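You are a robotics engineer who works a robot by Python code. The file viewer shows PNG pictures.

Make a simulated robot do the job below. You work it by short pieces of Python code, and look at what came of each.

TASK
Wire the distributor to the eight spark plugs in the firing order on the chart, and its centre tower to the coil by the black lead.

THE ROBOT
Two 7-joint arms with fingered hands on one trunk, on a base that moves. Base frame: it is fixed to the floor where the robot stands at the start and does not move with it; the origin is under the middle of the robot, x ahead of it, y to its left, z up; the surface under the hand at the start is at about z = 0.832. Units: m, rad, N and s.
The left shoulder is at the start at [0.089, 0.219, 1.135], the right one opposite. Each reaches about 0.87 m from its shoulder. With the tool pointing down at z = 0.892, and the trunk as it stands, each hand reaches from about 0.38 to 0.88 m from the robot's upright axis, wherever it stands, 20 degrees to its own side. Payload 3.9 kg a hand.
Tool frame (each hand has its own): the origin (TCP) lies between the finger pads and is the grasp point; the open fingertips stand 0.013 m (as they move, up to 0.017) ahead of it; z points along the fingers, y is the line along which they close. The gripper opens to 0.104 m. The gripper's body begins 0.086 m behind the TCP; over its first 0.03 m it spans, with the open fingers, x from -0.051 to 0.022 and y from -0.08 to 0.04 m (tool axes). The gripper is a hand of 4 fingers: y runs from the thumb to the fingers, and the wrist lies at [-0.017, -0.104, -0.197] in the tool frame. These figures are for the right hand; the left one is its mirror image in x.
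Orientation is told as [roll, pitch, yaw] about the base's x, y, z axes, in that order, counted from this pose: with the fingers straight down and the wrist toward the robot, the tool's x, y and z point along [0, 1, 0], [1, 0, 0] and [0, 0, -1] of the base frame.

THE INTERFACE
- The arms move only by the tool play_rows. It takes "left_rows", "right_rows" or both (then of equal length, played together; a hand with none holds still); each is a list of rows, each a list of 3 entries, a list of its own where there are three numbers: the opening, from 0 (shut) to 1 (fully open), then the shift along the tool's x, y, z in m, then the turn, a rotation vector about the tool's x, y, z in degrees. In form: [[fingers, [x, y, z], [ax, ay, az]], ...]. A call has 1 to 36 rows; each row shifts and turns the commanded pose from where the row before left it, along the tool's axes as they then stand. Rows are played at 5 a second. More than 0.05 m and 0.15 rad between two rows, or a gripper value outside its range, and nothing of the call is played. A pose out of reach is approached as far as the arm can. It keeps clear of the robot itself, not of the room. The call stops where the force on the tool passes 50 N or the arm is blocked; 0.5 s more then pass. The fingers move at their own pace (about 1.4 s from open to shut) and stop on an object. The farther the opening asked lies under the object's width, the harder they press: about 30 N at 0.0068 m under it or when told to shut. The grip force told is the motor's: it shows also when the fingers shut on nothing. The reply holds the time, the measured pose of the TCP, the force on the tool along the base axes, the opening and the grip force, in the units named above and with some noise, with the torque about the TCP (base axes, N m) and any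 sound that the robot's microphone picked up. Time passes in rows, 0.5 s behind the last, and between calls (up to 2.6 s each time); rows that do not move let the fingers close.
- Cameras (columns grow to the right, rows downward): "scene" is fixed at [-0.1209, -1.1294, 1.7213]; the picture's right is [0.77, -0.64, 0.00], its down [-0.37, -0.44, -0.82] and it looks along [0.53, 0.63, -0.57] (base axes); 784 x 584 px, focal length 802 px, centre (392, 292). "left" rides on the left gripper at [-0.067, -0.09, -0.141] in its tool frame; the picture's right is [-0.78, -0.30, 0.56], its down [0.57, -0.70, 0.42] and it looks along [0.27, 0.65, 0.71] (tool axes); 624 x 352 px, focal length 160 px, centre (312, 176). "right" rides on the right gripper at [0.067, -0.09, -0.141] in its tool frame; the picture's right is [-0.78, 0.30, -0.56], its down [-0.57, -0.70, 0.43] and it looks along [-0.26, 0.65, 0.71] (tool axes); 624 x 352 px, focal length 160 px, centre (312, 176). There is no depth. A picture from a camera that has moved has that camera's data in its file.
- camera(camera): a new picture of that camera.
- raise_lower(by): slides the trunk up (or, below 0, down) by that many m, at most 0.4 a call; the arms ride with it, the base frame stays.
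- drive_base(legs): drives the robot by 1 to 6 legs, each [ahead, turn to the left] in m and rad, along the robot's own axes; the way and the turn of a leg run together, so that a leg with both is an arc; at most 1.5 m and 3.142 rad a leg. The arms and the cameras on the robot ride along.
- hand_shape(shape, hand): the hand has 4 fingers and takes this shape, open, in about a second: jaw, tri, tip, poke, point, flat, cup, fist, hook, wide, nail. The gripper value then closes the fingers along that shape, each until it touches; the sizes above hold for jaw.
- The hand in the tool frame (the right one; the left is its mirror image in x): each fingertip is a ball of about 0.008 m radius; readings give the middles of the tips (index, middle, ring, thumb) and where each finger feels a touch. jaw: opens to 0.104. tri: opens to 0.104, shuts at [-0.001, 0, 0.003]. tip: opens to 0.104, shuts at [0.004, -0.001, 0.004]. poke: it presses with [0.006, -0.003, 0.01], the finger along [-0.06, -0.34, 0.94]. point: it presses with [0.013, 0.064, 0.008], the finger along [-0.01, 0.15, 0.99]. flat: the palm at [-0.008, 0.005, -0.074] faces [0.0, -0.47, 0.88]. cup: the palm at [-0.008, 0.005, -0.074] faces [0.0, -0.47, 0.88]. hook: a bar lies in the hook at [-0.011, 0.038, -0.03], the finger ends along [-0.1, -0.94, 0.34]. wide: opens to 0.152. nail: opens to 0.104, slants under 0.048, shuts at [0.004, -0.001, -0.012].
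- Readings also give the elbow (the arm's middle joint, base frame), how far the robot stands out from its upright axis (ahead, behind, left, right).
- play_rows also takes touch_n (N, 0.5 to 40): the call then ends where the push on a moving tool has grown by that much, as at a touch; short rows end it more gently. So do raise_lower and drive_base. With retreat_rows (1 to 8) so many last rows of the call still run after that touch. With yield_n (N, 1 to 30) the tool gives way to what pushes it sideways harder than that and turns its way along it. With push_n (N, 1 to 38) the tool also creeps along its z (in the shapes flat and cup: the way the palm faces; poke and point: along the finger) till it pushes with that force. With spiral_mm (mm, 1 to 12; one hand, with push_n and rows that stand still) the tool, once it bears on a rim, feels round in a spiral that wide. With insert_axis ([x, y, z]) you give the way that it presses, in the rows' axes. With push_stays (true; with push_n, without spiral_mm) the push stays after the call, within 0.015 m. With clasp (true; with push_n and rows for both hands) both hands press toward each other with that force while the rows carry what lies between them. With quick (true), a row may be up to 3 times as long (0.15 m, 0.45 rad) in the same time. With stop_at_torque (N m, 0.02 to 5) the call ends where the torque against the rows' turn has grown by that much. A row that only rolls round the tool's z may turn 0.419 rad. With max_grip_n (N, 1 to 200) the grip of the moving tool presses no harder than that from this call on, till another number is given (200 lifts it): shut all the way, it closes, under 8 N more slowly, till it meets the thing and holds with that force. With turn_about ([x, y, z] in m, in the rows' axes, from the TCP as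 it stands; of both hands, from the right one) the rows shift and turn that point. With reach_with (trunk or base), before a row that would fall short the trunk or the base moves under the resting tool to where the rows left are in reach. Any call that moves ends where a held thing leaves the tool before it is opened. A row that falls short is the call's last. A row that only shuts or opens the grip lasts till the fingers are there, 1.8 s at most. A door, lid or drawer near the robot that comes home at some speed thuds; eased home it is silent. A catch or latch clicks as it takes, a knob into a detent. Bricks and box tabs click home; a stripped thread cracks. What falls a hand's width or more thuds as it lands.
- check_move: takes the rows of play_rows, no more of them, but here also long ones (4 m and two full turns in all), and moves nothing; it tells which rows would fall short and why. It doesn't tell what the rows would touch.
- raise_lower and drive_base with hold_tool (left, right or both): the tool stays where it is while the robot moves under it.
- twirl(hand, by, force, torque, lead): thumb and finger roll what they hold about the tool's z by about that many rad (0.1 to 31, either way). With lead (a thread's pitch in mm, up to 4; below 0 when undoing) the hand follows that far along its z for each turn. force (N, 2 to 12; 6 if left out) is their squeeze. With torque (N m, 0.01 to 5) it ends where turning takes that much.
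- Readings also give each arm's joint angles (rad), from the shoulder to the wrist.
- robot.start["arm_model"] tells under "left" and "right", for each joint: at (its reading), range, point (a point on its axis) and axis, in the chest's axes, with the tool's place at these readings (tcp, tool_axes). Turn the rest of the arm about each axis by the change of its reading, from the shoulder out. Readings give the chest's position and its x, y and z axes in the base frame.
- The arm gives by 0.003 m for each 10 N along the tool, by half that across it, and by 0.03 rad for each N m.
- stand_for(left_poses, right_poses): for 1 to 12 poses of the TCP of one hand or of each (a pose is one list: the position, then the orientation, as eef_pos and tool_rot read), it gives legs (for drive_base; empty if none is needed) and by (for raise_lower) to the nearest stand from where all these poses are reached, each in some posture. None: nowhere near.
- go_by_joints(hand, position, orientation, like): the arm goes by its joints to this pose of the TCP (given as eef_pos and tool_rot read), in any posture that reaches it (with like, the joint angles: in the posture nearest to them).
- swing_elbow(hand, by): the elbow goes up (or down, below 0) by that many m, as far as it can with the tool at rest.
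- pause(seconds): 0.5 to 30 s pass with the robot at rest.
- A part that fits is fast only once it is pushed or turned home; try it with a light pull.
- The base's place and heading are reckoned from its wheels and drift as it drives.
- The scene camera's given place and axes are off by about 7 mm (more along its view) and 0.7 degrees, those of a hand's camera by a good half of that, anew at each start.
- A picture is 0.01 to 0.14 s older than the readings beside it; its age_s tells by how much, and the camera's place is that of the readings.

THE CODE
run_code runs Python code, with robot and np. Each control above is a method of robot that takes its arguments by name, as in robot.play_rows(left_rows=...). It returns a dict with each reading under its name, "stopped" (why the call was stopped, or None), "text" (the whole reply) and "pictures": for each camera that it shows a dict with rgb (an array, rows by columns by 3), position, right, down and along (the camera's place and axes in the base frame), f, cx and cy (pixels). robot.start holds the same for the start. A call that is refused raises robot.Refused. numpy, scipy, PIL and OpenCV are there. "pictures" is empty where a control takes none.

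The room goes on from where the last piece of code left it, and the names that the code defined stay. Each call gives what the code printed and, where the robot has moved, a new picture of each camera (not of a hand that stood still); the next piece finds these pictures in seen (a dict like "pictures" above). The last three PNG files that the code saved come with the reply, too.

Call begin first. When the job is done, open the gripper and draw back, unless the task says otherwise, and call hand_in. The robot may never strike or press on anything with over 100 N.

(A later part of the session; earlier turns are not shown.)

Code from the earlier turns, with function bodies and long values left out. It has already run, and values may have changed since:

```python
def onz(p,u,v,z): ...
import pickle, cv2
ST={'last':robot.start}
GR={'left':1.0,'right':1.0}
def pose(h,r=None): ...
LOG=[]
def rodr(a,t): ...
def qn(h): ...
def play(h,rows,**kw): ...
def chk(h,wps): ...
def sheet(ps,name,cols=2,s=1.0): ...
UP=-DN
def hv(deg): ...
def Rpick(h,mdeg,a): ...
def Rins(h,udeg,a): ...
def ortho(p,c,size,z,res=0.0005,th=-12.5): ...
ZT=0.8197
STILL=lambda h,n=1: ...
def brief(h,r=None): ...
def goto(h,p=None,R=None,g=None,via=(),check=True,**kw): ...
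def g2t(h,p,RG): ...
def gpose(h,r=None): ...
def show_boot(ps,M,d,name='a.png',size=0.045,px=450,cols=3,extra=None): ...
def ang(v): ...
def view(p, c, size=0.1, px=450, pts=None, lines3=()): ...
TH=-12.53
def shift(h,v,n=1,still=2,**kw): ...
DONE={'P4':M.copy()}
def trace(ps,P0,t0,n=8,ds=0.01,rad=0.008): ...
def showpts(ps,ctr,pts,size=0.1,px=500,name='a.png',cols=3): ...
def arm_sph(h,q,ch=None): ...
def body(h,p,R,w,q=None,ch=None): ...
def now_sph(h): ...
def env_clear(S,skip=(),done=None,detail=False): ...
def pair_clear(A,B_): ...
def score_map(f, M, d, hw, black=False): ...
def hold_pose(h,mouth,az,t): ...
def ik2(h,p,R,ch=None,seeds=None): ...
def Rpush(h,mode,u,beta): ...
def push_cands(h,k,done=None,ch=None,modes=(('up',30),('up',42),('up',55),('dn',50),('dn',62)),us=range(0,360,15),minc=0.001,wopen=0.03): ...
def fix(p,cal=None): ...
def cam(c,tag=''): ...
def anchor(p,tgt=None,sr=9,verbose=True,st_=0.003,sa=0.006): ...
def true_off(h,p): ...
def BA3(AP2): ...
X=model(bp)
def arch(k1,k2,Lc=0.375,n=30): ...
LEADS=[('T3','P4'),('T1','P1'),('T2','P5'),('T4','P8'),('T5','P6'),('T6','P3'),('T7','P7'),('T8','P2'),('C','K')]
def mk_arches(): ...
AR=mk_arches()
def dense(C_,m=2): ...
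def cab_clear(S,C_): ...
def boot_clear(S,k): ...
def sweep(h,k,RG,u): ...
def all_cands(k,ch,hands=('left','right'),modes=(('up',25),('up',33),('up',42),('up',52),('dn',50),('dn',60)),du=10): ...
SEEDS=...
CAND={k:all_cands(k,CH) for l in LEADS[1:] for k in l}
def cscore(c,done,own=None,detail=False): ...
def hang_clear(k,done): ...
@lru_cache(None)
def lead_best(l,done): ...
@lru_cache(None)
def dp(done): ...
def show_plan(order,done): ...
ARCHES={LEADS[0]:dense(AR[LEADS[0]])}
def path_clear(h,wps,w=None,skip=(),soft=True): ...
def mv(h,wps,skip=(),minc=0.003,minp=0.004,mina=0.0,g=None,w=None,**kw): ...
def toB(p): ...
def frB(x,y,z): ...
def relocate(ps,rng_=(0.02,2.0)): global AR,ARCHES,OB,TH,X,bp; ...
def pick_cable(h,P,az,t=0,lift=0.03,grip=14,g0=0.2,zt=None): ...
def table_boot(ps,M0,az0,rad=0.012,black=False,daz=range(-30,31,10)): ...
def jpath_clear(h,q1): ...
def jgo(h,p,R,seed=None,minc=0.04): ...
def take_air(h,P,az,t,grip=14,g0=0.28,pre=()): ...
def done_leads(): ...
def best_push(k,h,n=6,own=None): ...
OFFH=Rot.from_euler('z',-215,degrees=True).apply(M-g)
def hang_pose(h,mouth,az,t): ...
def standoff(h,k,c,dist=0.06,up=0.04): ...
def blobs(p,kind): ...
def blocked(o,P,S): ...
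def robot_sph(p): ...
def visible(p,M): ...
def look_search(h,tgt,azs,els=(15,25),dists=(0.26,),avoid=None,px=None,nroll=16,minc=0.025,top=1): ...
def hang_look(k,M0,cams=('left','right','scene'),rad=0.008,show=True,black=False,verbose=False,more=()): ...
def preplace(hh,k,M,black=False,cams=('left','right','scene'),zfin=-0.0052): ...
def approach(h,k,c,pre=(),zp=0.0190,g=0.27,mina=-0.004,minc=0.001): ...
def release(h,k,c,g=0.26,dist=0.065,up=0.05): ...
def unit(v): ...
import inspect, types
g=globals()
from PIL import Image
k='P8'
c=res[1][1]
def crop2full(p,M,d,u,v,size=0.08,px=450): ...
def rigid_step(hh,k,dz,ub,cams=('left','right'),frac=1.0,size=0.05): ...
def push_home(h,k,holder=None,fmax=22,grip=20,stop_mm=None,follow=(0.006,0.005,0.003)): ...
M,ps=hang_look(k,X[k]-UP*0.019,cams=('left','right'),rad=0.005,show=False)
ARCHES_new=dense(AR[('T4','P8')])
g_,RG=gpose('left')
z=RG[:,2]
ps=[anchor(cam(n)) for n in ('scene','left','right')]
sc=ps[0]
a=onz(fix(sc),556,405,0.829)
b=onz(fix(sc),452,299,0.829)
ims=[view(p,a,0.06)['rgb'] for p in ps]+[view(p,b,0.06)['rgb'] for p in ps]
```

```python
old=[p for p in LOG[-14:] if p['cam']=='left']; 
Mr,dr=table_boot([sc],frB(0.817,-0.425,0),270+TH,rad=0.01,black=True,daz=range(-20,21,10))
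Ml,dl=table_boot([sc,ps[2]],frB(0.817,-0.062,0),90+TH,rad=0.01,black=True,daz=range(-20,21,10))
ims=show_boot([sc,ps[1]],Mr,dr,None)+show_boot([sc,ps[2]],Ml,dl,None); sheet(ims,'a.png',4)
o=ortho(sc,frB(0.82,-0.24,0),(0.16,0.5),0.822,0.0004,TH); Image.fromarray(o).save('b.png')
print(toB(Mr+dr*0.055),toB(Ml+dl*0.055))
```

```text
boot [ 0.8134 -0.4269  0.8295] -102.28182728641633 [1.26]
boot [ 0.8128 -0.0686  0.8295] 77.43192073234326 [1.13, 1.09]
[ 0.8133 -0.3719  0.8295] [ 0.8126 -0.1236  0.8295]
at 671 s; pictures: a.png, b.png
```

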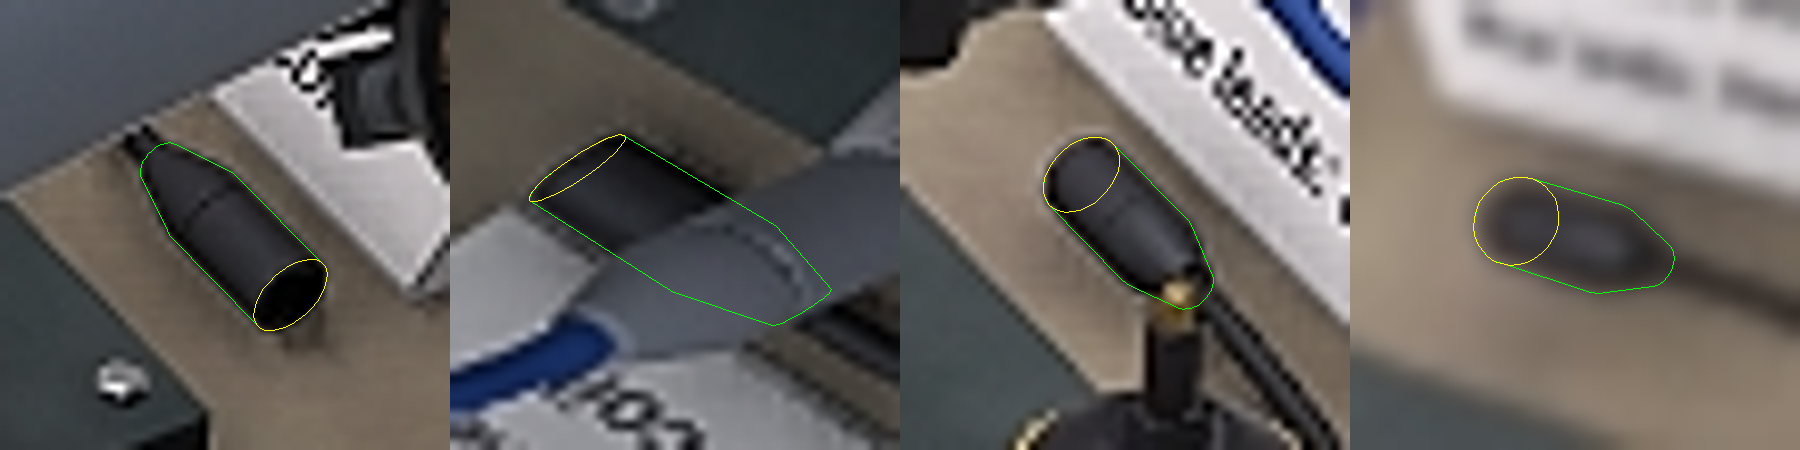

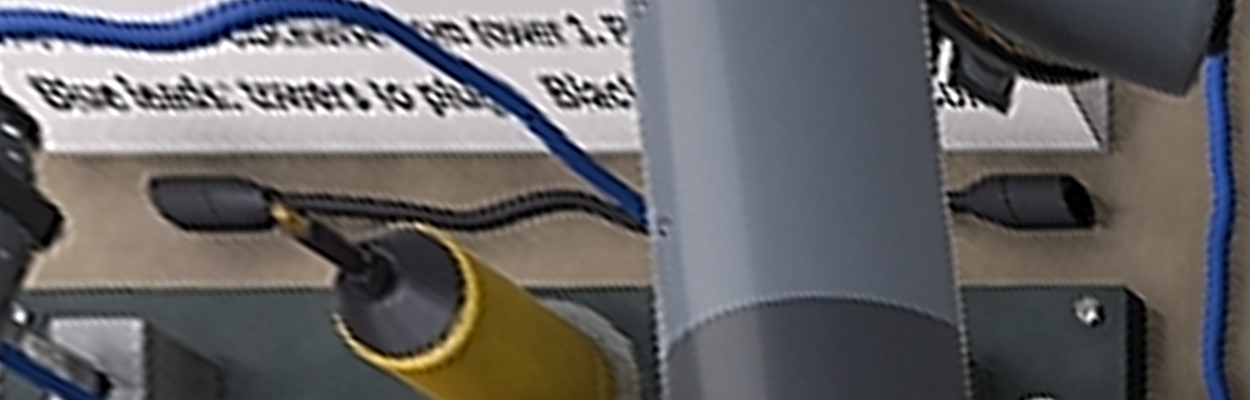

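```python
def env2(S):
    D=env_clear(S,detail=True); D.pop('table'); kk=min(D,key=D.get); return round(float(D[kk]),4),kk
out=[]
for h,M_,d_ in (('right',Mr,dr),('left',Ml,dl),('right',Ml,dl),('left',Mr,dr)):
    P=M_+d_*0.055; P[2]=ZT+0.0085
    for flip in (0,180):
      for dy in (-20,0,20):
        for t in (-30,-15,0,15,30,45):
          for roll in (0,10,20):
            az=ang(-d_)+flip+dy; RG=rodr(hv(TH+90),np.radians(-roll))@Rpick(h,az,-t)
            p,R=g2t(h,P,RG); S=np.vstack([body(h,p,R,0.016),body(h,p+UP*0.04,R,0.016)])
            e=env2(S); ac=min(cab_clear(S,C_) for C_ in ARCHES.values())
            if e[0]<-0.004 or ac<-0.005: continue
            mg,q=ik2(h,p,R,None,SEEDS[h])
            if mg<0.1: continue
            A=arm_sph(h,q); ea=env_clear(A); aa=min(cab_clear(A,C_) for C_ in ARCHES.values())
            out.append((h,round(toB(P)[1],2),flip,dy,t,roll,e,round(ac,3),round(mg,2),round(ea[0],3),round(aa,3),q.round(1).tolist()))
out.sort(key=lambda o:-min(o[6][0],o[7],o[9],o[10]))
for o in out[:30]: print(o)
```

```text
('right', np.float64(-0.37), 180, -20, -30, 0, (-0.0008, 'chart'), np.float64(-0.003), np.float64(0.86), np.float64(0.036), np.float64(0.017), [0.8, 0.5, -0.8, 1.0, 0.5, -0.8, 1.4])
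('right', np.float64(-0.37), 180, 0, -15, 0, (-0.004, 'chart'), np.float64(0.004), np.float64(0.8), np.float64(0.044), np.float64(-0.007), [1.0, 0.4, -0.9, 0.8, 0.8, -0.8, 1.0])
('left', np.float64(-0.12), 180, -20, 15, 10, (-0.004, 'board'), np.float64(-0.003), np.float64(0.74), np.float64(-0.013), np.float64(-0.007), [1.0, 0.3, -1.2, 0.9, 0.1, -0.8, 1.1])
('left', np.float64(-0.12), 180, 20, 0, 10, (-0.0015, 'board'), np.float64(0.002), np.float64(0.58), np.float64(-0.019), np.float64(-0.024), [1.0, 0.2, -1.1, 0.7, 0.2, -1.0, 1.6])
('left', np.float64(-0.12), 180, 20, 0, 0, (-0.0011, 'chart'), np.float64(0.014), np.float64(0.32), np.float64(0.013), np.float64(-0.026), [1.3, 0.1, -2.0, 0.4, 1.4, -0.9, 1.5])
('right', np.float64(-0.37), 180, 20, 45, 0, (-0.0037, 'board'), np.float64(0.012), np.float64(0.58), np.float64(-0.029), np.float64(0.025), [1.1, 0.2, -1.4, 0.6, 0.1, -1.0, 1.0])
('left', np.float64(-0.12), 180, 0, 15, 0, (-0.0031, 'chart'), np.float64(0.022), np.float64(0.32), np.float64(-0.003), np.float64(-0.034), [1.3, 0.0, -2.1, 0.4, 1.3, -0.8, 1.2])
at 671 s; pictures: none, as the robot has not moved
```

```python
f=fix(sc)
print('card corner',toB(onz(f,617,455,0.82)),'chart corners',toB(onz(f,575,410,0.82)),toB(onz(f,444,275,0.82)))
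src=inspect.getsource(env_clear)
src=src.replace("D['chart']=np.maximum((Pb-[0.835,0,0.82])@n,sd_box(Pb,[0.83,-1.0,0.8],[1.1,-0.008,1.092]))",
 "D['chart']=np.maximum((Pb-[0.8375,0,0.82])@n,sd_box(Pb,[0.83,-0.44,0.8],[1.1,-0.008,1.092])); D['card']=np.maximum((Pb-[0.80,0,0.82])@n,sd_box(Pb,[0.79,-1.0,0.8],[1.1,-0.54,1.12]))")
ENVSRC=src; exec(src,globals())
out=[]; h='right'
for s,w in ((0.053,0.016),(0.02,0.025)):
    P=Mr+dr*s; P[2]=ZT+0.0085
    for dy in (-40,-30,-20,-10,0,10):
        for t in (-55,-45,-35,-25,-15):
          for roll in (-5,0,5):
            az=ang(-dr)+180+dy; RG=rodr(hv(TH+90),np.radians(-roll))@Rpick(h,az,-t)
            p,R=g2t(h,P,RG); S=np.vstack([body(h,p,R,w),body(h,p+UP*0.04,R,w)])
            e=env2(S); ac=min(cab_clear(S,C_) for C_ in ARCHES.values()); tb=np.sort(S[:,2]-S[:,3]-ZT)[:8]
            if e[0]<-0.002 or ac<-0.003: continue
            mg,q=ik2(h,p,R,None,[np.array([0.8,0.5,-0.8,1.0,0.5,-0.8,1.4])])
            if mg<0.1: continue
            A=arm_sph(h,q); ea=env_clear(A); aa=min(cab_clear(A,C_) for C_ in ARCHES.values())
            out.append((s,dy,t,roll,e,round(float(ac),3),round(float(mg),2),round(float(ea[0]),3),round(float(aa),3),(tb[[0,3,7]]*1000).round().tolist(),q.round(1).tolist()))
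out.sort(key=lambda o:-min(o[4][0],o[5],o[7],o[8]))
for s in (0.053,0.02):
    for o in [o for o in out if o[0]==s][:12]: print(o)
```

```text
card corner [ 0.8406 -0.5335  0.82  ] chart corners [ 0.8448 -0.4254  0.82  ] [0.8522 0.007  0.82  ]
(0.053, -30, -35, -5, (0.0021, 'board'), 0.006, 0.81, 0.039, 0.01, [-2.0, 5.0, 9.0], [0.8, 0.4, -0.7, 1.0, 0.4, -0.9, 1.6])
(0.053, -20, -25, 0, (0.0012, 'board'), 0.0, 0.83, 0.039, 0.005, [-1.0, 5.0, 12.0], [0.8, 0.4, -0.8, 0.9, 0.5, -0.8, 1.4])
(0.053, -20, -35, -5, (-0.0005, 'chart'), 0.011, 0.85, 0.043, 0.017, [-2.0, 5.0, 8.0], [0.8, 0.4, -0.8, 0.9, 0.7, -0.8, 1.3])
(0.053, -10, -25, 0, (-0.0009, 'chart'), 0.001, 0.86, 0.042, 0.01, [-1.0, 5.0, 12.0], [0.9, 0.5, -0.8, 0.9, 0.7, -0.8, 1.2])
(0.053, -20, -45, -5, (-0.001, 'board'), 0.012, 0.87, 0.045, 0.036, [-3.0, -1.0, 1.0], [0.8, 0.5, -0.7, 1.0, 0.8, -0.7, 1.3])
(0.053, -10, -35, 0, (-0.0013, 'chart'), -0.001, 0.88, 0.047, 0.028, [-1.0, 4.0, 8.0], [0.8, 0.5, -0.8, 0.9, 0.9, -0.7, 1.1])
(0.053, 0, -35, 5, (-0.0015, 'board'), 0.001, 0.84, 0.054, 0.037, [-3.0, 5.0, 9.0], [0.9, 0.5, -0.8, 0.9, 1.1, -0.5, 0.7])
(0.053, -10, -45, 0, (-0.002, 'chart'), 0.018, 0.85, 0.047, 0.045, [-4.0, -1.0, 2.0], [0.8, 0.5, -0.7, 0.9, 1.1, -0.5, 0.9])
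(0.053, 0, -15, 0, (-0.0018, 'chart'), 0.003, 0.8, 0.044, -0.006, [-1.0, 5.0, 13.0], [1.0, 0.4, -0.9, 0.8, 0.7, -0.8, 1.0])
(0.053, -20, -25, -5, (-0.0006, 'chart'), 0.001, 0.81, 0.043, -0.008, [-2.0, 6.0, 13.0], [0.9, 0.4, -0.8, 0.9, 0.6, -0.9, 1.3])
(0.02, -30, -25, 0, (0.0, 'board'), 0.008, 0.84, 0.038, 0.015, [-1.0, 5.0, 12.0], [0.8, 0.4, -0.8, 1.0, 0.4, -0.9, 1.6])
(0.02, -40, -35, -5, (-0.0006, 'board'), 0.016, 0.8, 0.035, 0.019, [-2.0, 5.0, 8.0], [0.8, 0.4, -0.7, 1.0, 0.3, -0.9, 1.8])
(0.02, -30, -25, -5, (-0.0006, 'chart'), 0.012, 0.82, 0.042, 0.002, [-3.0, 5.0, 13.0], [0.9, 0.4, -0.8, 0.9, 0.5, -1.0, 1.5])
(0.02, -30, -35, -5, (-0.0007, 'chart'), 0.019, 0.86, 0.046, 0.029, [-3.0, 4.0, 8.0], [0.8, 0.5, -0.7, 1.0, 0.5, -0.8, 1.6])
(0.02, -30, -35, 0, (-0.0012, 'board'), 0.004, 0.86, 0.034, 0.042, [-1.0, 5.0, 8.0], [0.7, 0.5, -0.7, 1.0, 0.4, -0.8, 1.6])
(0.02, -20, -25, 0, (-0.0015, 'chart'), 0.006, 0.89, 0.046, 0.025, [-1.0, 5.0, 12.0], [0.8, 0.5, -0.8, 1.0, 0.5, -0.8, 1.4])
(0.02, -20, -15, 0, (-0.0016, 'chart'), 0.004, 0.84, 0.04, -0.001, [-1.0, 5.0, 13.0], [0.9, 0.4, -0.9, 0.9, 0.5, -0.9, 1.4])
(0.02, -40, -25, 0, (0.0017, 'board'), -0.002, 0.78, 0.034, 0.001, [-1.0, 5.0, 12.0], [0.8, 0.4, -0.7, 0.9, 0.2, -1.0, 1.8])
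(0.02, -20, -35, 0, (-0.002, 'board'), 0.012, 0.91, 0.05, 0.046, [-1.0, 5.0, 8.0], [0.8, 0.5, -0.7, 1.0, 0.6, -0.7, 1.3])
at 671 s; pictures: none, as the robot has not moved
```

```python
ENVSRC=ENVSRC.replace("(Pb-[0.80,0,0.82])@n,sd_box(Pb,[0.79,-1.0,0.8],[1.1,-0.54,1.12])","(Pb-[0.833,0,0.82])@n,sd_box(Pb,[0.83,-1.0,0.8],[1.1,-0.525,1.15])"); exec(ENVSRC,globals())
BS=np.c_[Mr+dr*np.array([0.008,0.016,0.024,0.032,0.038])[:,None],[0.0087,0.0087,0.0087,0.007,0.0055]]
out=[]
for s in (0.053,0.057):
    P=Mr+dr*s; P[2]=ZT+0.0085
    for dy in (-35,-30,-25,-20,-15):
        for t in (-40,-35,-30,-25,-20):
          for roll in (-5,-2.5,0):
            az=ang(-dr)+180+dy; RG=rodr(hv(TH+90),np.radians(-roll))@Rpick(h,az,-t)
            p,R=g2t(h,P,RG); S=np.vstack([body(h,p,R,0.016),body(h,p+UP*0.04,R,0.016)])
            e=env2(S); ac=min(cab_clear(S,C_) for C_ in ARCHES.values()); bc=pair_clear(np.vstack([S,body(h,p,R,0.002)]),BS)
            if e[0]<-0.001 or ac<-0.001: continue
            out.append((s,dy,t,roll,e,round(float(ac),3),round(float(bc),4)))
out.sort(key=lambda o:-min(o[4][0],o[5]*0.5,o[6]+0.002))
for o in out[:15]: print(o)
```

```text
(0.053, -25, -30, -2.5, (0.0019, 'chart'), 0.004, 0.0004)
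(0.053, -25, -30, -5, (0.001, 'chart'), 0.004, 0.0003)
(0.053, -20, -30, -2.5, (0.0004, 'chart'), 0.005, -0.0011)
(0.053, -20, -25, -2.5, (0.0004, 'chart'), 0.001, 0.0016)
(0.053, -25, -35, -5, (0.001, 'chart'), 0.009, -0.0017)
(0.053, -25, -35, -2.5, (0.0012, 'board'), 0.001, -0.0017)
(0.057, -25, -30, -2.5, (0.0019, 'chart'), 0.001, -0.0018)
(0.053, -15, -25, 0, (0.0002, 'chart'), 0.001, 0.0013)
(0.053, -20, -25, 0, (0.0012, 'board'), 0.0, 0.0016)
(0.057, -25, -30, -5, (0.001, 'chart'), 0.0, -0.0019)
(0.057, -15, -25, 0, (0.0002, 'chart'), 0.0, -0.0007)
(0.053, -30, -35, -5, (0.0021, 'board'), 0.006, -0.0021)
(0.057, -30, -35, -5, (0.0021, 'board'), 0.004, -0.0022)
(0.053, -20, -30, -5, (-0.0005, 'chart'), 0.013, -0.0011)
(0.053, -20, -25, -5, (-0.0006, 'chart'), 0.001, 0.0016)
at 671 s; pictures: none, as the robot has not moved
```

```python
for kk in ('C','K'):
    for h in ('left','right'): best_push(kk,h,3,('C','K'))
allb=tuple(sorted(l for l in LEADS if l[0]!='C'))
print('K at the end')
for h in ('left','right'):
    for c in sorted([c for c in CAND['K'] if c['h']==h],key=lambda c:-cscore(c,allb,('C','K')))[:4]: print(h,c['mode'],c['beta'],c['ub'],round(c['mg'],2),(np.array(cscore(c,allb,('C','K'),True))*1000).round(),c['q'].round(1))
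```

```text
C left up 25 190 mg 0.36 [12. 14. 20.  8.] [ 1.8  0.3 -1.9  1.5  1.7 -1.6 -2.6]
C left up 25 200 mg 0.3 [12. 14. 24.  8.] [ 1.8  0.2 -1.8  1.4  1.8 -1.7 -2.6]
C left up 33 190 mg 0.39 [12. 12. 20.  9.] [ 1.8  0.3 -1.9  1.6  1.6 -1.6 -2.5]
C right up 25 240 mg 0.34 [12. 15. 28.  8.] [ 0.3  0.  -0.7  1.9 -0.3 -1.7  1.6]
C right up 25 250 mg 0.41 [12. 14. 24.  8.] [ 0.3  0.1 -0.7  1.9 -0.2 -1.6  1.5]
C right up 25 260 mg 0.48 [12. 14. 20.  8.] [ 0.4  0.3 -0.7  2.   0.  -1.5  1.4]
K left up 25 30 mg 0.49 [12. 21. 15.  8.] [ 1.3  0.2 -0.8  0.5  1.6 -1.2 -0.4]
K left up 33 40 mg 0.58 [10. 21.  5.  9.] [ 1.2  0.3 -0.8  0.6  1.6 -1.2 -0.2]
K left up 25 40 mg 0.8 [ 6. 21. -2.  8.] [ 1.1  0.4 -0.8  0.9  1.5 -1.1 -0. ]
K right up 52 230 mg 0.48 [12. 21. 18.  9.] [ 0.4  0.1 -0.6  1.5 -0.3 -1.   2. ]
K right up 33 320 mg 0.57 [11. 21.  6.  9.] [ 1.2  0.3 -0.7  0.6  1.5 -1.2 -0.2]
K right up 25 330 mg 0.47 [ 9. 21.  4.  8.] [ 1.3  0.2 -0.7  0.5  1.6 -1.2 -0.4]
K at the end
left up 25 30 0.49 [12. 21. 15.  8.] [ 1.3  0.2 -0.8  0.5  1.6 -1.2 -0.4]
left up 33 40 0.58 [10. 21.  5.  9.] [ 1.2  0.3 -0.8  0.6  1.6 -1.2 -0.2]
left up 25 40 0.8 [ 6. 21. -2.  8.] [ 1.1  0.4 -0.8  0.9  1.5 -1.1 -0. ]
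left up 42 50 0.71 [ 2. 21. -8.  9.] [ 1.1  0.4 -0.7  0.7  1.6 -1.1  0. ]
right up 33 320 0.57 [11. 21.  6.  9.] [ 1.2  0.3 -0.7  0.6  1.5 -1.2 -0.2]
right up 25 330 0.47 [ 9. 21.  4.  8.] [ 1.3  0.2 -0.7  0.5  1.6 -1.2 -0.4]
right up 25 320 0.78 [ 9. 21.  3.  8.] [ 1.1  0.4 -0.8  0.9  1.4 -1.1 -0. ]
right up 42 310 0.7 [ 8. 21.  1.  9.] [ 1.1  0.3 -0.6  0.7  1.5 -1.1  0. ]
at 671 s; pictures: none, as the robot has not moved
```

```python
scs=[p for p in LOG if p['cam']=='scene']; print(len(LOG),len(scs))
sel=[p for p in scs if 'T3' in p['done'] and 'T4' not in p['done']]; print([p['id'] for p in sel])
ims=[]
for p in sel[::max(1,len(sel)//9)][:9]:
    im=p['rgb'][20:420,150:600].copy(); cv2.putText(im,str(p['id']),(5,20),0,0.7,(255,255,0),2); ims.append(im)
sheet(ims,'a.png',3)
```

```text
240 72
Traceback (most recent call last):
  File "code117", line 2, in <module>
    sel=[p for p in scs if 'T3' in p['done'] and 'T4' not in p['done']]; print([p['id'] for p in sel])
                                   ~^^^^^^^^
KeyError: 'done'
at 671 s; pictures: none, as the robot has not moved
```

```python
sel=[p for p in scs if 'T3' in p.get('done',[]) and 'T4' not in p.get('done',[])]; print([p['id'] for p in sel])
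ims=[]
for p in sel[:12]:
    im=p['rgb'][0:420,130:600].copy(); cv2.putText(im,str(p['id']),(5,20),0,0.7,(255,255,0),2); ims.append(im)
sheet(ims,'a.png',4)
```

```text
[151, 155, 158, 163, 168, 176, 180, 183, 186, 189, 194, 197, 200, 203, 206, 209]
at 671 s; pictures: a.png
```

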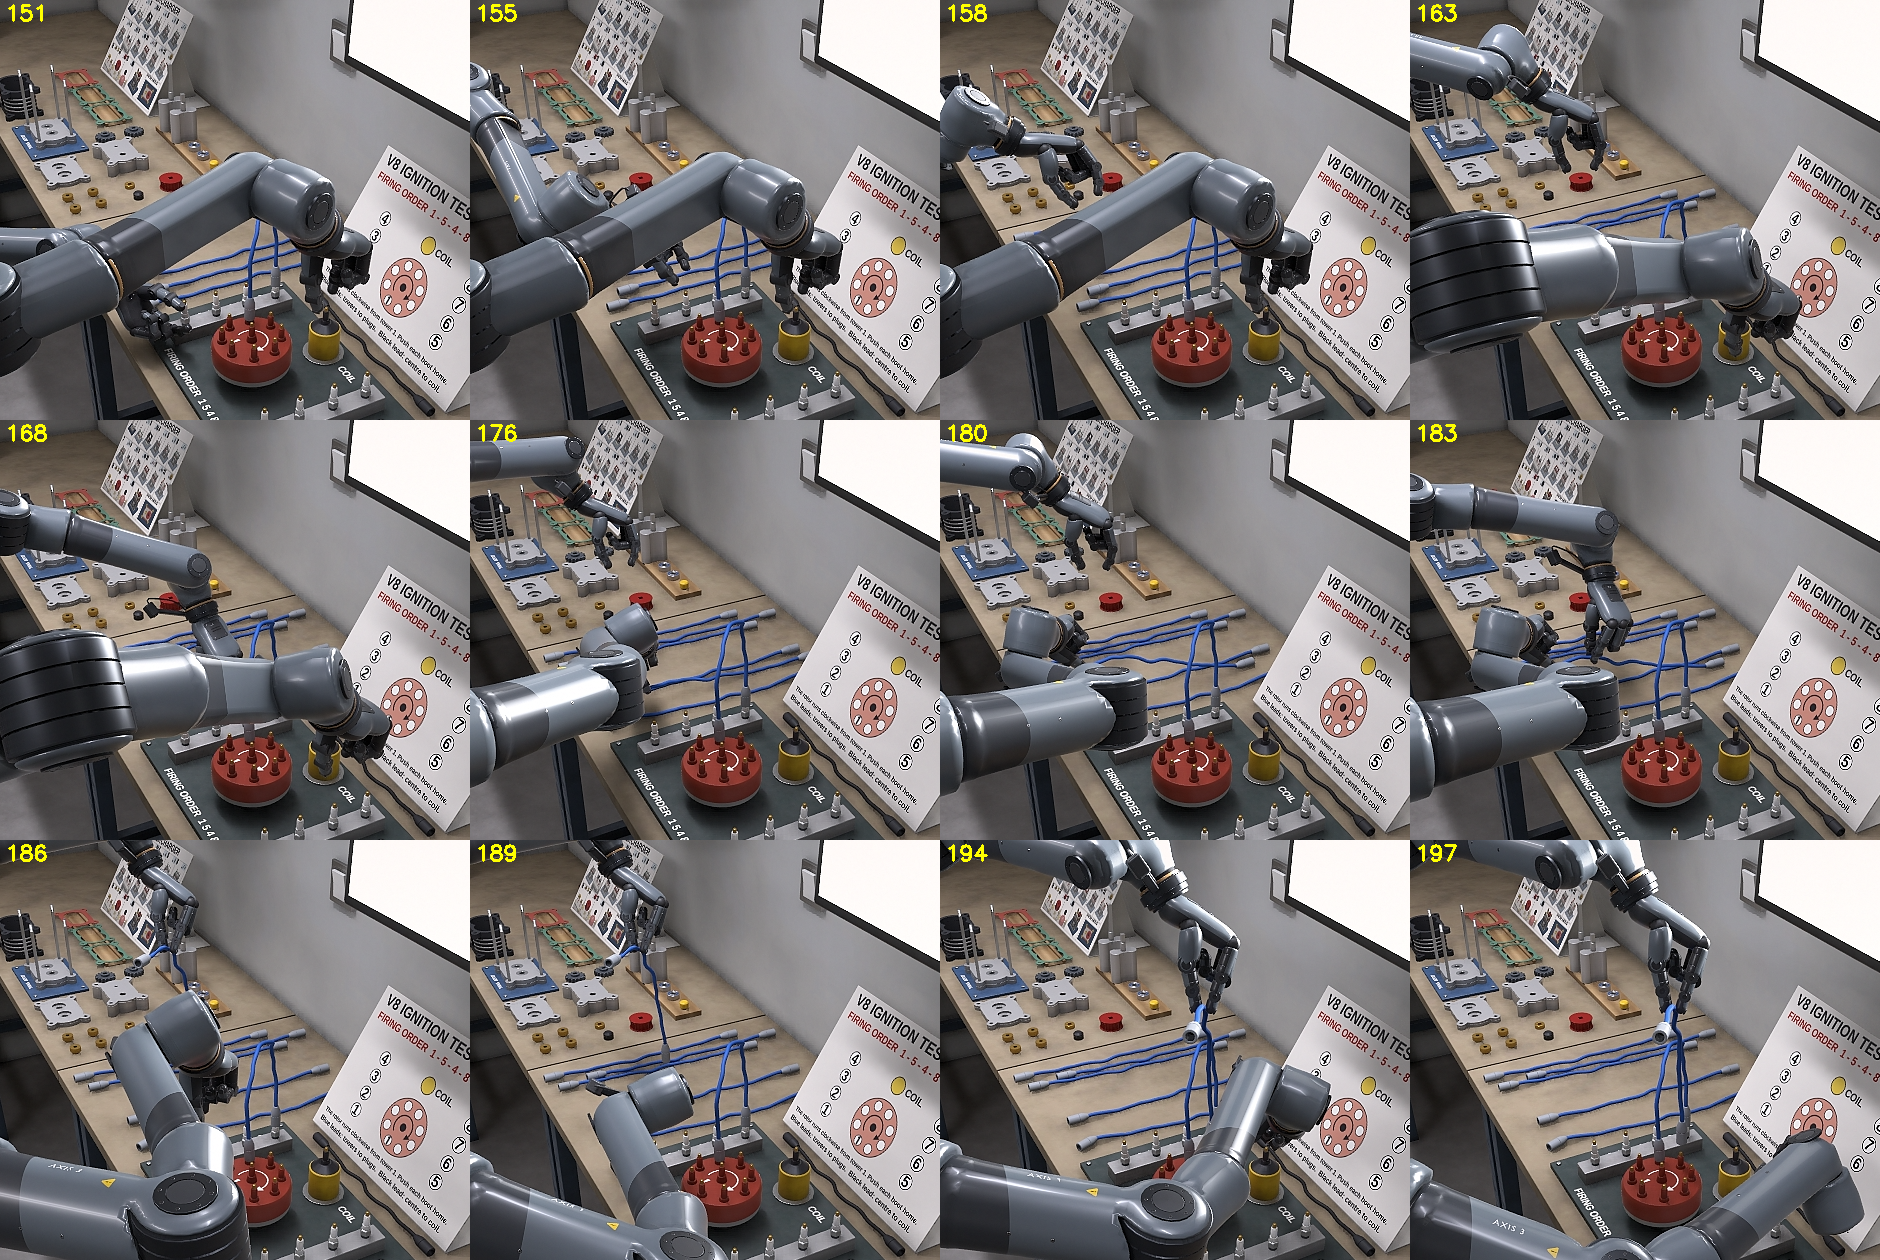

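```python
def Rhold(h,u,s):  # boot vertical on camera side, fingers s deg below horizontal, hand toward azimuth u
    return Rins(h,u,s)
RC=[c for c in CAND['C'] if c['h']=='right' and c['mode']=='up' and cscore(c,done_leads())>0.006]
SW=[np.vstack([sweep('right','C',Rpush('right','up',c['ub']+TH,c['beta']),c['ub']+TH),arm_sph('right',c['q'])]) for c in RC]
print([(c['beta'],c['ub']) for c in RC])
for L1 in (0.05,0.065,0.08):
  for s in (5,20,35):
    row=[]
    for u in (130,150,170,190):
        p,R=g2t('left',X['C']+UP*(0.042+L1-0.008),Rins('left',u+TH,s)); mg,q=ik2('left',p,R,None,[qn('left')]+SEEDS['left']); S=body('left',p,R,0.001,q)
        pcs=[pair_clear(S,x) for x in SW]; j=int(np.argmax(pcs))
        row.append(f"u{u} mg{mg:.2f} env{env_clear(S,('C',))[0]*1000:.0f} ar{min(cab_clear(S,C_) for C_ in ARCHES.values())*1000:.0f} pair{pcs[j]*1000:.0f}({RC[j]['beta']},{RC[j]['ub']})")
    print(L1,s,' | '.join(row))
```

```text
[(25, 180), (25, 190), (25, 200), (25, 210), (25, 220), (25, 230), (25, 240), (25, 250), (25, 260), (25, 270), (25, 280), (33, 170), (33, 180), (33, 190), (33, 200), (33, 210), (33, 220), (33, 230), (33, 240), (33, 250), (33, 260), (33, 270), (33, 280)]
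0.05 5 u130 mg0.47 env29 ar6 pair8(33,280) | u150 mg0.71 env42 ar19 pair0(33,280) | u170 mg0.55 env61 ar28 pair-11(33,280) | u190 mg0.48 env63 ar31 pair-25(33,280)
0.05 20 u130 mg0.90 env60 ar8 pair9(33,280) | u150 mg0.56 env62 ar20 pair2(33,280) | u170 mg0.46 env63 ar28 pair-8(33,280) | u190 mg0.36 env64 ar30 pair-20(33,280)
0.05 35 u130 mg0.86 env63 ar9 pair10(33,280) | u150 mg0.63 env63 ar21 pair3(33,280) | u170 mg0.41 env63 ar27 pair-15(33,280) | u190 mg0.30 env64 ar30 pair-27(33,280)
0.065 5 u130 mg0.45 env43 ar10 pair14(33,280) | u150 mg0.68 env53 ar23 pair6(33,280) | u170 mg0.52 env75 ar31 pair-5(33,280) | u190 mg0.45 env77 ar34 pair-18(33,280)
0.065 20 u130 mg0.88 env75 ar12 pair15(33,280) | u150 mg0.65 env76 ar24 pair7(33,280) | u170 mg0.43 env76 ar31 pair-14(33,280) | u190 mg0.33 env77 ar34 pair-27(33,270)
0.065 35 u130 mg0.84 env77 ar14 pair16(33,280) | u150 mg0.60 env76 ar25 pair-2(33,280) | u170 mg0.39 env76 ar31 pair-17(33,280) | u190 mg0.28 env77 ar34 pair-28(33,280)
0.08 5 u130 mg0.43 env57 ar14 pair20(33,280) | u150 mg0.65 env66 ar28 pair12(33,280) | u170 mg0.49 env89 ar36 pair-9(33,280) | u190 mg0.41 env91 ar39 pair-18(33,280)
0.08 20 u130 mg0.85 env89 ar18 pair21(33,280) | u150 mg0.63 env90 ar30 pair3(33,280) | u170 mg0.41 env90 ar36 pair-17(33,280) | u190 mg0.31 env91 ar39 pair-33(25,280)
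0.08 35 u130 mg0.82 env91 ar21 pair13(33,280) | u150 mg0.58 env90 ar31 pair-6(33,280) | u170 mg0.36 env91 ar37 pair-23(33,280) | u190 mg0.25 env91 ar39 pair-32(33,280)
at 671 s; pictures: none, as the robot has not moved
```

```python
pL,RL=g2t('left',frB(0.58,-0.10,1.25),Rpick('left',250+TH,30))
mid=(pose('left')[0]+UP*0.06,pose('left')[1])
print(path_clear('left',[mid,(pL,RL)]))
mv('left',[mid,(pL,RL)],g=0.28); brief('left')
Pk=Mr+dr*0.054; Pk[2]=ZT+0.0085
RGk=rodr(hv(TH+90),np.radians(2.5))@Rpick('right',ang(-dr)+180-23,28)
off=frB(-0.01,-0.05,0)-frB(0,0,0)
wps=[(pose('right')[0]+UP*0.05,pose('right')[1]),g2t('right',Pk+off+UP*0.16,RGk),g2t('right',Pk+off*0.4+UP*0.09,RGk),g2t('right',Pk+UP*0.045,RGk)]
for i in range(1,5): print(path_clear('right',wps[:i],w=0.017))
print(chk('right',wps+[g2t('right',Pk,RGk)]).split('\n')[0])
```

```text
(0.1855, 'light', 0.1322, 0.28, 0.1401, 'T4')
left p=[0.5465, -0.2156, 1.2509] rpy=[-29.3   6.8 -20.7] F=[0.1, 0.04, 0.29] w=0.0296 gf=0.1 q=[1.85, 1.54, -1.38, 2.04, 1.98, -1.0, 0.98] 
(0.0759, 'rightstuff', 0.3057, 0.79, 0.0665, 'T4')
(0.0759, 'rightstuff', 0.2949, 0.79, 0.0612, 'T4')
(0.0437, 'P8', 0.2945, 0.79, 0.0371, 'T4')
(0.0229, 'chart', 0.2945, 0.79, 0.0128, 'T4')
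every row is in reach
at 677 s; pictures: scene, left
```

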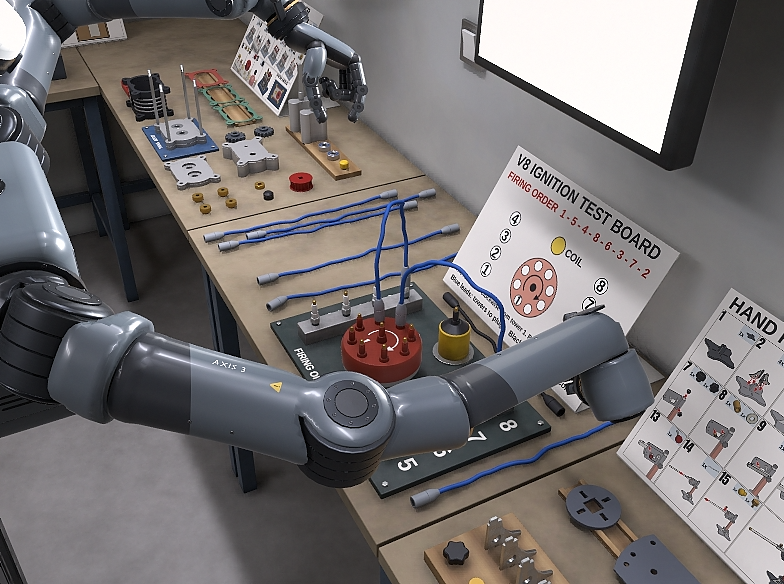

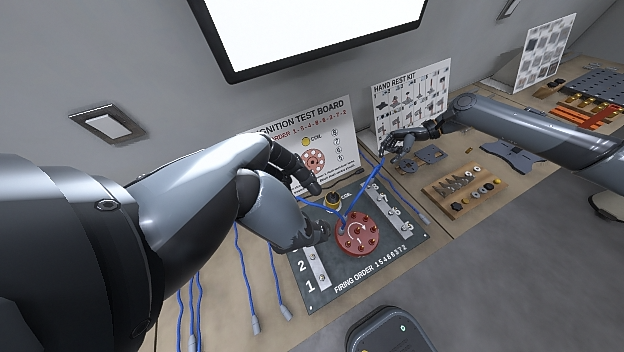

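```python
T1_,s1=trace(ps,X['P8']+UP*0.0235,UP,n=20,rad=0.007); print(s1)
AR0=AR[('T4','P8')]; j=np.linalg.norm(AR0-T1_[-1],axis=1).argmin()
showpts(ps,X['P8']+UP*0.09,T1_,0.12)
ARCHES[('T4','P8')]=np.vstack([dense(AR0[:j+1]),dense(T1_)])
print(path_clear('right',wps+[g2t('right',Pk,RGk)],w=0.017))
mv('right',wps,g=0.16,step=0.015,exact=True,touch_n=4,mina=0.002); brief('right')
ps2=[anchor(cam(n)) for n in ('right','scene')]
sheet(show_boot(ps2,Mr,dr,None,extra=[Pk],size=0.06),'b.png',2)
```

```text
[0.58, 0.65, 0.87, 0.86, 0.87, 0.87, 0.86, 0.91, 0.91, 0.89, 0.89, 0.83, 0.81, 0.81, 0.81, 0.85, 0.87, 0.88, 0.91, 0.89]
(-0.0012, 'table', 0.2945, 0.79, -0.0103, 'T4')
NOT CLEAR (0.0201, 'chart', 0.2945, 0.79, -0.0051, 'T4')
Traceback (most recent call last):
  File "code121", line 6, in <module>
    mv('right',wps,g=0.16,step=0.015,exact=True,touch_n=4,mina=0.002); brief('right')
    ~~^^^^^^^^^^^^^^^^^^^^^^^^^^^^^^^^^^^^^^^^^^^^^^^^^^^^^^^^^^^^^^^
  File "code67", line 19, in mv
    if pc[0]<minc or pc[2]<minp or pc[4]<mina: print('NOT CLEAR',pc); raise Abort('clearance')
                                                                      ^^^^^^^^^^^^^^^^^^^^^^^^
Abort: clearance
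at 677 s; pictures: a.png
```

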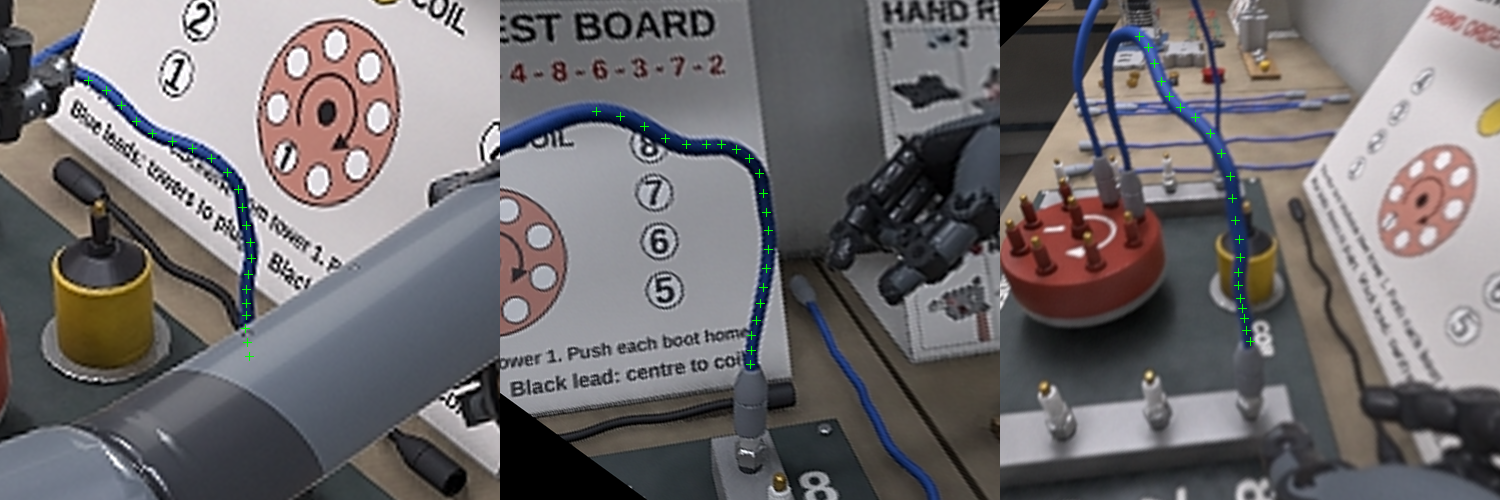

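```python
out=[]; h='right'
for s,w in ((0.051,0.014),(0.016,0.024)):
    P=Mr+dr*s; P[2]=ZT+0.0085
    for dy in (-45,-40,-35,-30,-25,-20,-15,-10,0):
        for t in (-50,-45,-40,-35,-30,-25):
          for roll in (-10,-7.5,-5,-2.5,0):
            az=ang(-dr)+180+dy; RG=rodr(hv(TH+90),np.radians(-roll))@Rpick(h,az,-t)
            p,R=g2t(h,P,RG); S=np.vstack([body(h,p,R,w),body(h,p+UP*0.03,R,w)])
            ac=cab_clear(S,ARCHES[('T4','P8')])
            if ac<-0.004: continue
            e=env2(S); bc=pair_clear(np.vstack([S,body(h,p,R,0.002)]),BS) if s>0.04 else 0.01
            if e[0]<-0.003: continue
            out.append((s,dy,t,roll,e,round(float(ac),3),round(float(bc),4),(np.sort(S[:,2]-S[:,3]-ZT)[[0,3,7]]*1000).round().tolist()))
out.sort(key=lambda o:-min(o[4][0],o[5],o[6]+0.001))
for s in (0.051,0.016):
    for o in [o for o in out if o[0]==s][:10]: print(o)
p,R=g2t(h,Pk,RGk); S=body(h,p,R,0.016); D=np.linalg.norm(S[:,None,:3]-ARCHES[('T4','P8')][None],axis=2).min(1)-S[:,3]-0.0035
for j in D.argsort()[:5]: print(D[j].round(4),(R.T@(S[j,:3]-p)).round(3),S[j,3])
```

```text
(0.051, -20, -30, -2.5, (0.001, 'chart'), 0.004, 0.0004, [-1.0, 5.0, 11.0])
(0.051, -20, -30, -5, (0.0001, 'chart'), 0.002, 0.0004, [-2.0, 6.0, 12.0])
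(0.051, -15, -30, -2.5, (-0.0002, 'chart'), 0.007, -0.0004, [-1.0, 5.0, 11.0])
(0.051, -10, -25, 0, (-0.0002, 'chart'), 0.003, 0.0005, [-1.0, 5.0, 12.0])
(0.051, -20, -35, -5, (0.0001, 'chart'), 0.011, -0.0014, [-2.0, 5.0, 8.0])
(0.051, -20, -35, -2.5, (0.001, 'chart'), 0.003, -0.0014, [-1.0, 5.0, 8.0])
(0.051, -10, -30, 0, (-0.0004, 'chart'), 0.0, -0.0008, [-1.0, 4.0, 11.0])
(0.051, -25, -35, -10, (0.0001, 'chart'), 0.003, -0.0017, [-3.0, 4.0, 8.0])
(0.051, -25, -35, -7.5, (0.0008, 'chart'), 0.004, -0.0017, [-2.0, 4.0, 8.0])
(0.051, -25, -35, -5, (0.0017, 'chart'), 0.007, -0.0017, [-2.0, 5.0, 9.0])
(0.016, -40, -35, -7.5, (0.0014, 'chart'), 0.005, 0.01, [-3.0, 4.0, 9.0])
(0.016, -40, -35, -10, (0.0012, 'chart'), 0.002, 0.01, [-4.0, 3.0, 10.0])
(0.016, -40, -30, 0, (0.001, 'board'), 0.002, 0.01, [-1.0, 5.0, 11.0])
(0.016, -35, -30, -2.5, (0.001, 'chart'), 0.008, 0.01, [-2.0, 6.0, 12.0])
(0.016, -40, -35, -5, (0.0007, 'board'), 0.009, 0.01, [-2.0, 5.0, 8.0])
(0.016, -35, -30, -5, (0.0007, 'chart'), 0.005, 0.01, [-2.0, 5.0, 13.0])
(0.016, -35, -35, -5, (0.0006, 'chart'), 0.015, 0.01, [-2.0, 5.0, 8.0])
(0.016, -35, -35, -7.5, (0.0004, 'chart'), 0.016, 0.01, [-3.0, 4.0, 9.0])
(0.016, -35, -30, -7.5, (0.0004, 'chart'), 0.002, 0.01, [-3.0, 4.0, 14.0])
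(0.016, -35, -30, 0, (0.0003, 'board'), 0.004, 0.01, [-1.0, 5.0, 11.0])
-0.0103 [-0.017 -0.089 -0.185] 0.046
-0.0091 [-0.017 -0.104 -0.197] 0.048
-0.0056 [-0.017 -0.074 -0.173] 0.044
0.0042 [-0.017 -0.06  -0.16 ] 0.042
0.0047 [ 0.026 -0.082 -0.177] 0.01475
at 677 s; pictures: none, as the robot has not moved
```

```python
Pk=Mr+dr*0.052; Pk[2]=ZT+0.0085
RGk=rodr(hv(TH+90),np.radians(2.5))@Rpick('right',ang(-dr)+180-16,31)
wps=[(pose('right')[0]+UP*0.05,pose('right')[1]),g2t('right',Pk+off+UP*0.16,RGk),g2t('right',Pk+off*0.4+UP*0.09,RGk),g2t('right',Pk+UP*0.035,RGk)]
print(path_clear('right',wps,w=0.015),path_clear('right',wps+[g2t('right',Pk,RGk)],w=0.015))
mv('right',wps,g=0.15,step=0.015,exact=True,touch_n=4,mina=0.0); brief('right')
ps2=[anchor(cam(n)) for n in ('right','scene')]
sheet(show_boot(ps2,Mr,dr,None,extra=[Pk],size=0.06),'b.png',2)
```

```text
(0.0167, 'chart', 0.305, 0.79, 0.0103, 'T4') (-0.0011, 'table', 0.305, 0.79, 0.0065, 'T4')
right p=[0.7108, -0.5459, 0.8653] rpy=[ 29.1   9.2 -40.3] F=[-0.01, 0.13, 0.28] w=0.0152 gf=0.0 q=[1.12, 0.71, -1.4, 1.09, 1.0, -0.61, 1.61] 
right no anchor
scene anchor mm [ 0.3  0.1 -0.1] deg [-0.09  0.09 -0.01] n 11 rms 0.13
at 689 s; pictures: scene, right, b.png
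```

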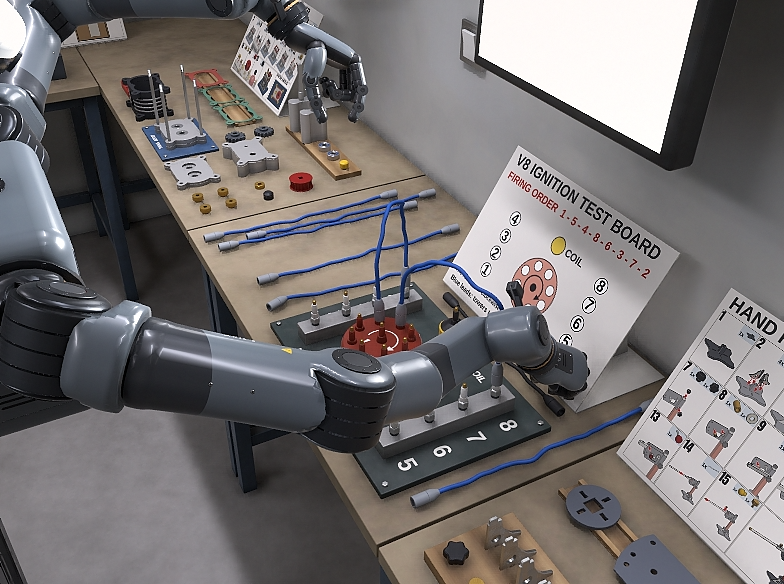

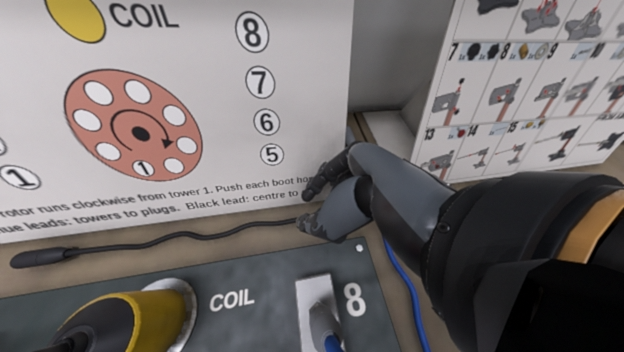

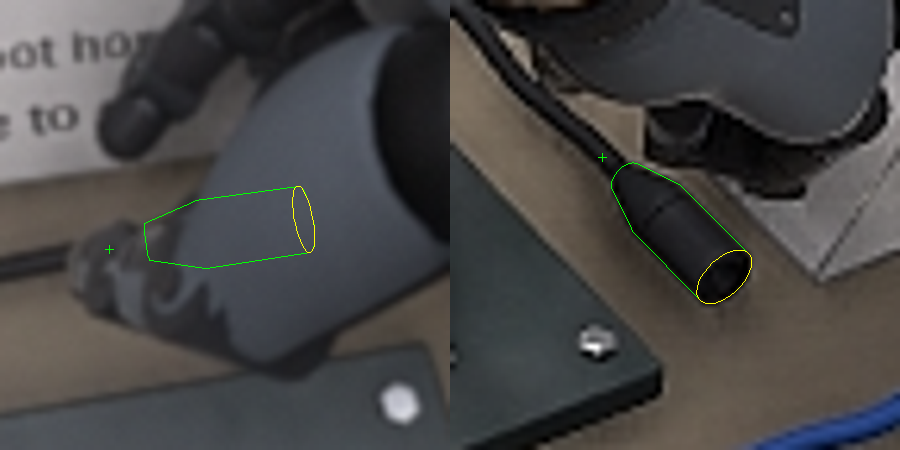

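```python
h='right'
r=goto(h,*g2t(h,Pk+UP*0.012,RGk),step=0.004,touch_n=3.5,quiet=True,exact=True); print(r['stopped'],(gpose(h)[0]-Pk)*1000)
if not r['stopped']:
    r=goto(h,*g2t(h,Pk-UP*0.005,RGk),step=0.002,touch_n=3.5,quiet=True)
print('pinch height',gpose(h)[0][2]-ZT,(gpose(h)[0]-Pk)*1000,r.get(h+'_touch'),r.get(h+'_mean force',r[h+'_force']))
a0=cam('right'); c0=cam('scene')
if gpose(h)[0][2]-ZT<0.0125:
    GR[h]=0.0; r=play(h,STILL(h,4),max_grip_n=14); print(r[h+'_grip_width'],r.get(h+'_touch'),r[h+'_fingertips'][0],r[h+'_fingertips'][3],r.get(h+'_mean force'))
    shift(h,UP*0.03,6,3)
a=cam('right'); c_=cam('scene'); g_=gpose(h)[0]
sheet([view(a0,Pk,0.06),view(c0,Pk,0.06),view(a,g_,0.08),view(c_,g_,0.08)],'a.png',4)
```

```text
None [-0.876  -1.0769 12.6323]
right p=[0.7112, -0.5431, 0.833] rpy=[ 29.4   8.9 -40. ] F=[-0.1, 0.2, 0.3] w=0.0151 gf=0.0 q=[1.08, 0.65, -1.4, 0.99, 0.98, -0.55, 1.59] STOP:stopped in row 7 (right hand): the force on the tool changed by as much as was asked; the commanded pose now l {'right_touch': [None, None, [-0.0347, 0.0191, -0.0265], None]}
pinch height 0.012350234011428984 [1.2136 0.6328 3.8502] [None, None, [-0.0347, 0.0191, -0.0265], None] [-0.1, 0.2, 0.3]
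0.0 [None, None, [-0.0342, 0.0199, -0.0274], None] [0.0067, 0.0045, 0.005] [-0.001, -0.0084, 0.0044] [-0.12, 0.56, 1.57]
at 699 s; pictures: scene, right, a.png
```

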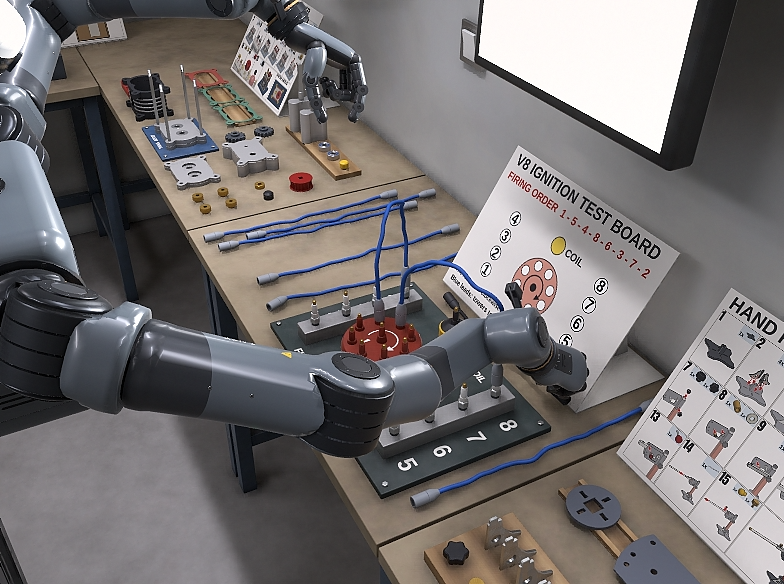

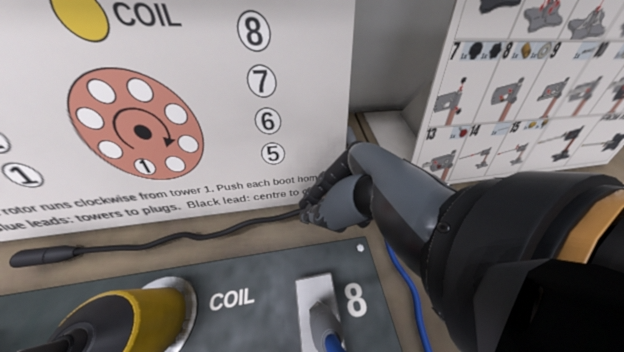

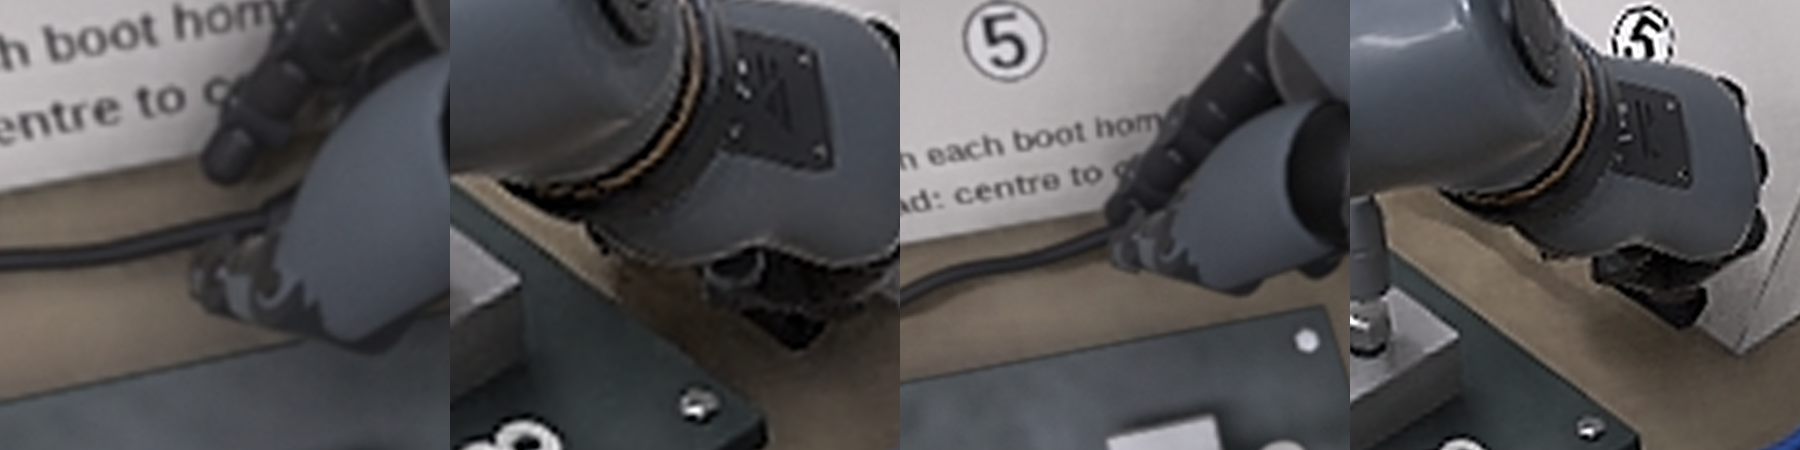

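```python
r=ST['last']; print(r[h+'_fingertips'],r[h+'_grip_width'],r.get(h+'_touch'),r[h+'_finger_force'])
mv(h,[g2t(h,Pk+off*0.4+UP*0.09,RGk)],step=0.008,mina=-0.001); r=ST['last']; print(r[h+'_fingertips'],r[h+'_grip_width'],r.get(h+'_touch'),r[h+'_finger_force'],r.get(h+'_mean force'))
ps=[cam(n) for n in ('right','left','scene')]; g_=gpose(h)[0]
showpts(ps,g_,[g_],0.09)
```

```text
[[0.0069, 0.0027, 0.0042], [-0.0113, -0.0022, -0.057], [-0.0304, -0.0043, -0.0645], [-0.001, -0.0084, 0.0044]] 0.0 None 14.2
[[0.0069, -0.0023, 0.0019], [-0.0109, -0.0037, -0.0509], [-0.0304, -0.0073, -0.0582], [-0.0039, -0.0046, 0.0022]] 0.0 None 14.6 [0.07, -0.1, 0.37]
at 704 s; pictures: scene, right, a.png
```

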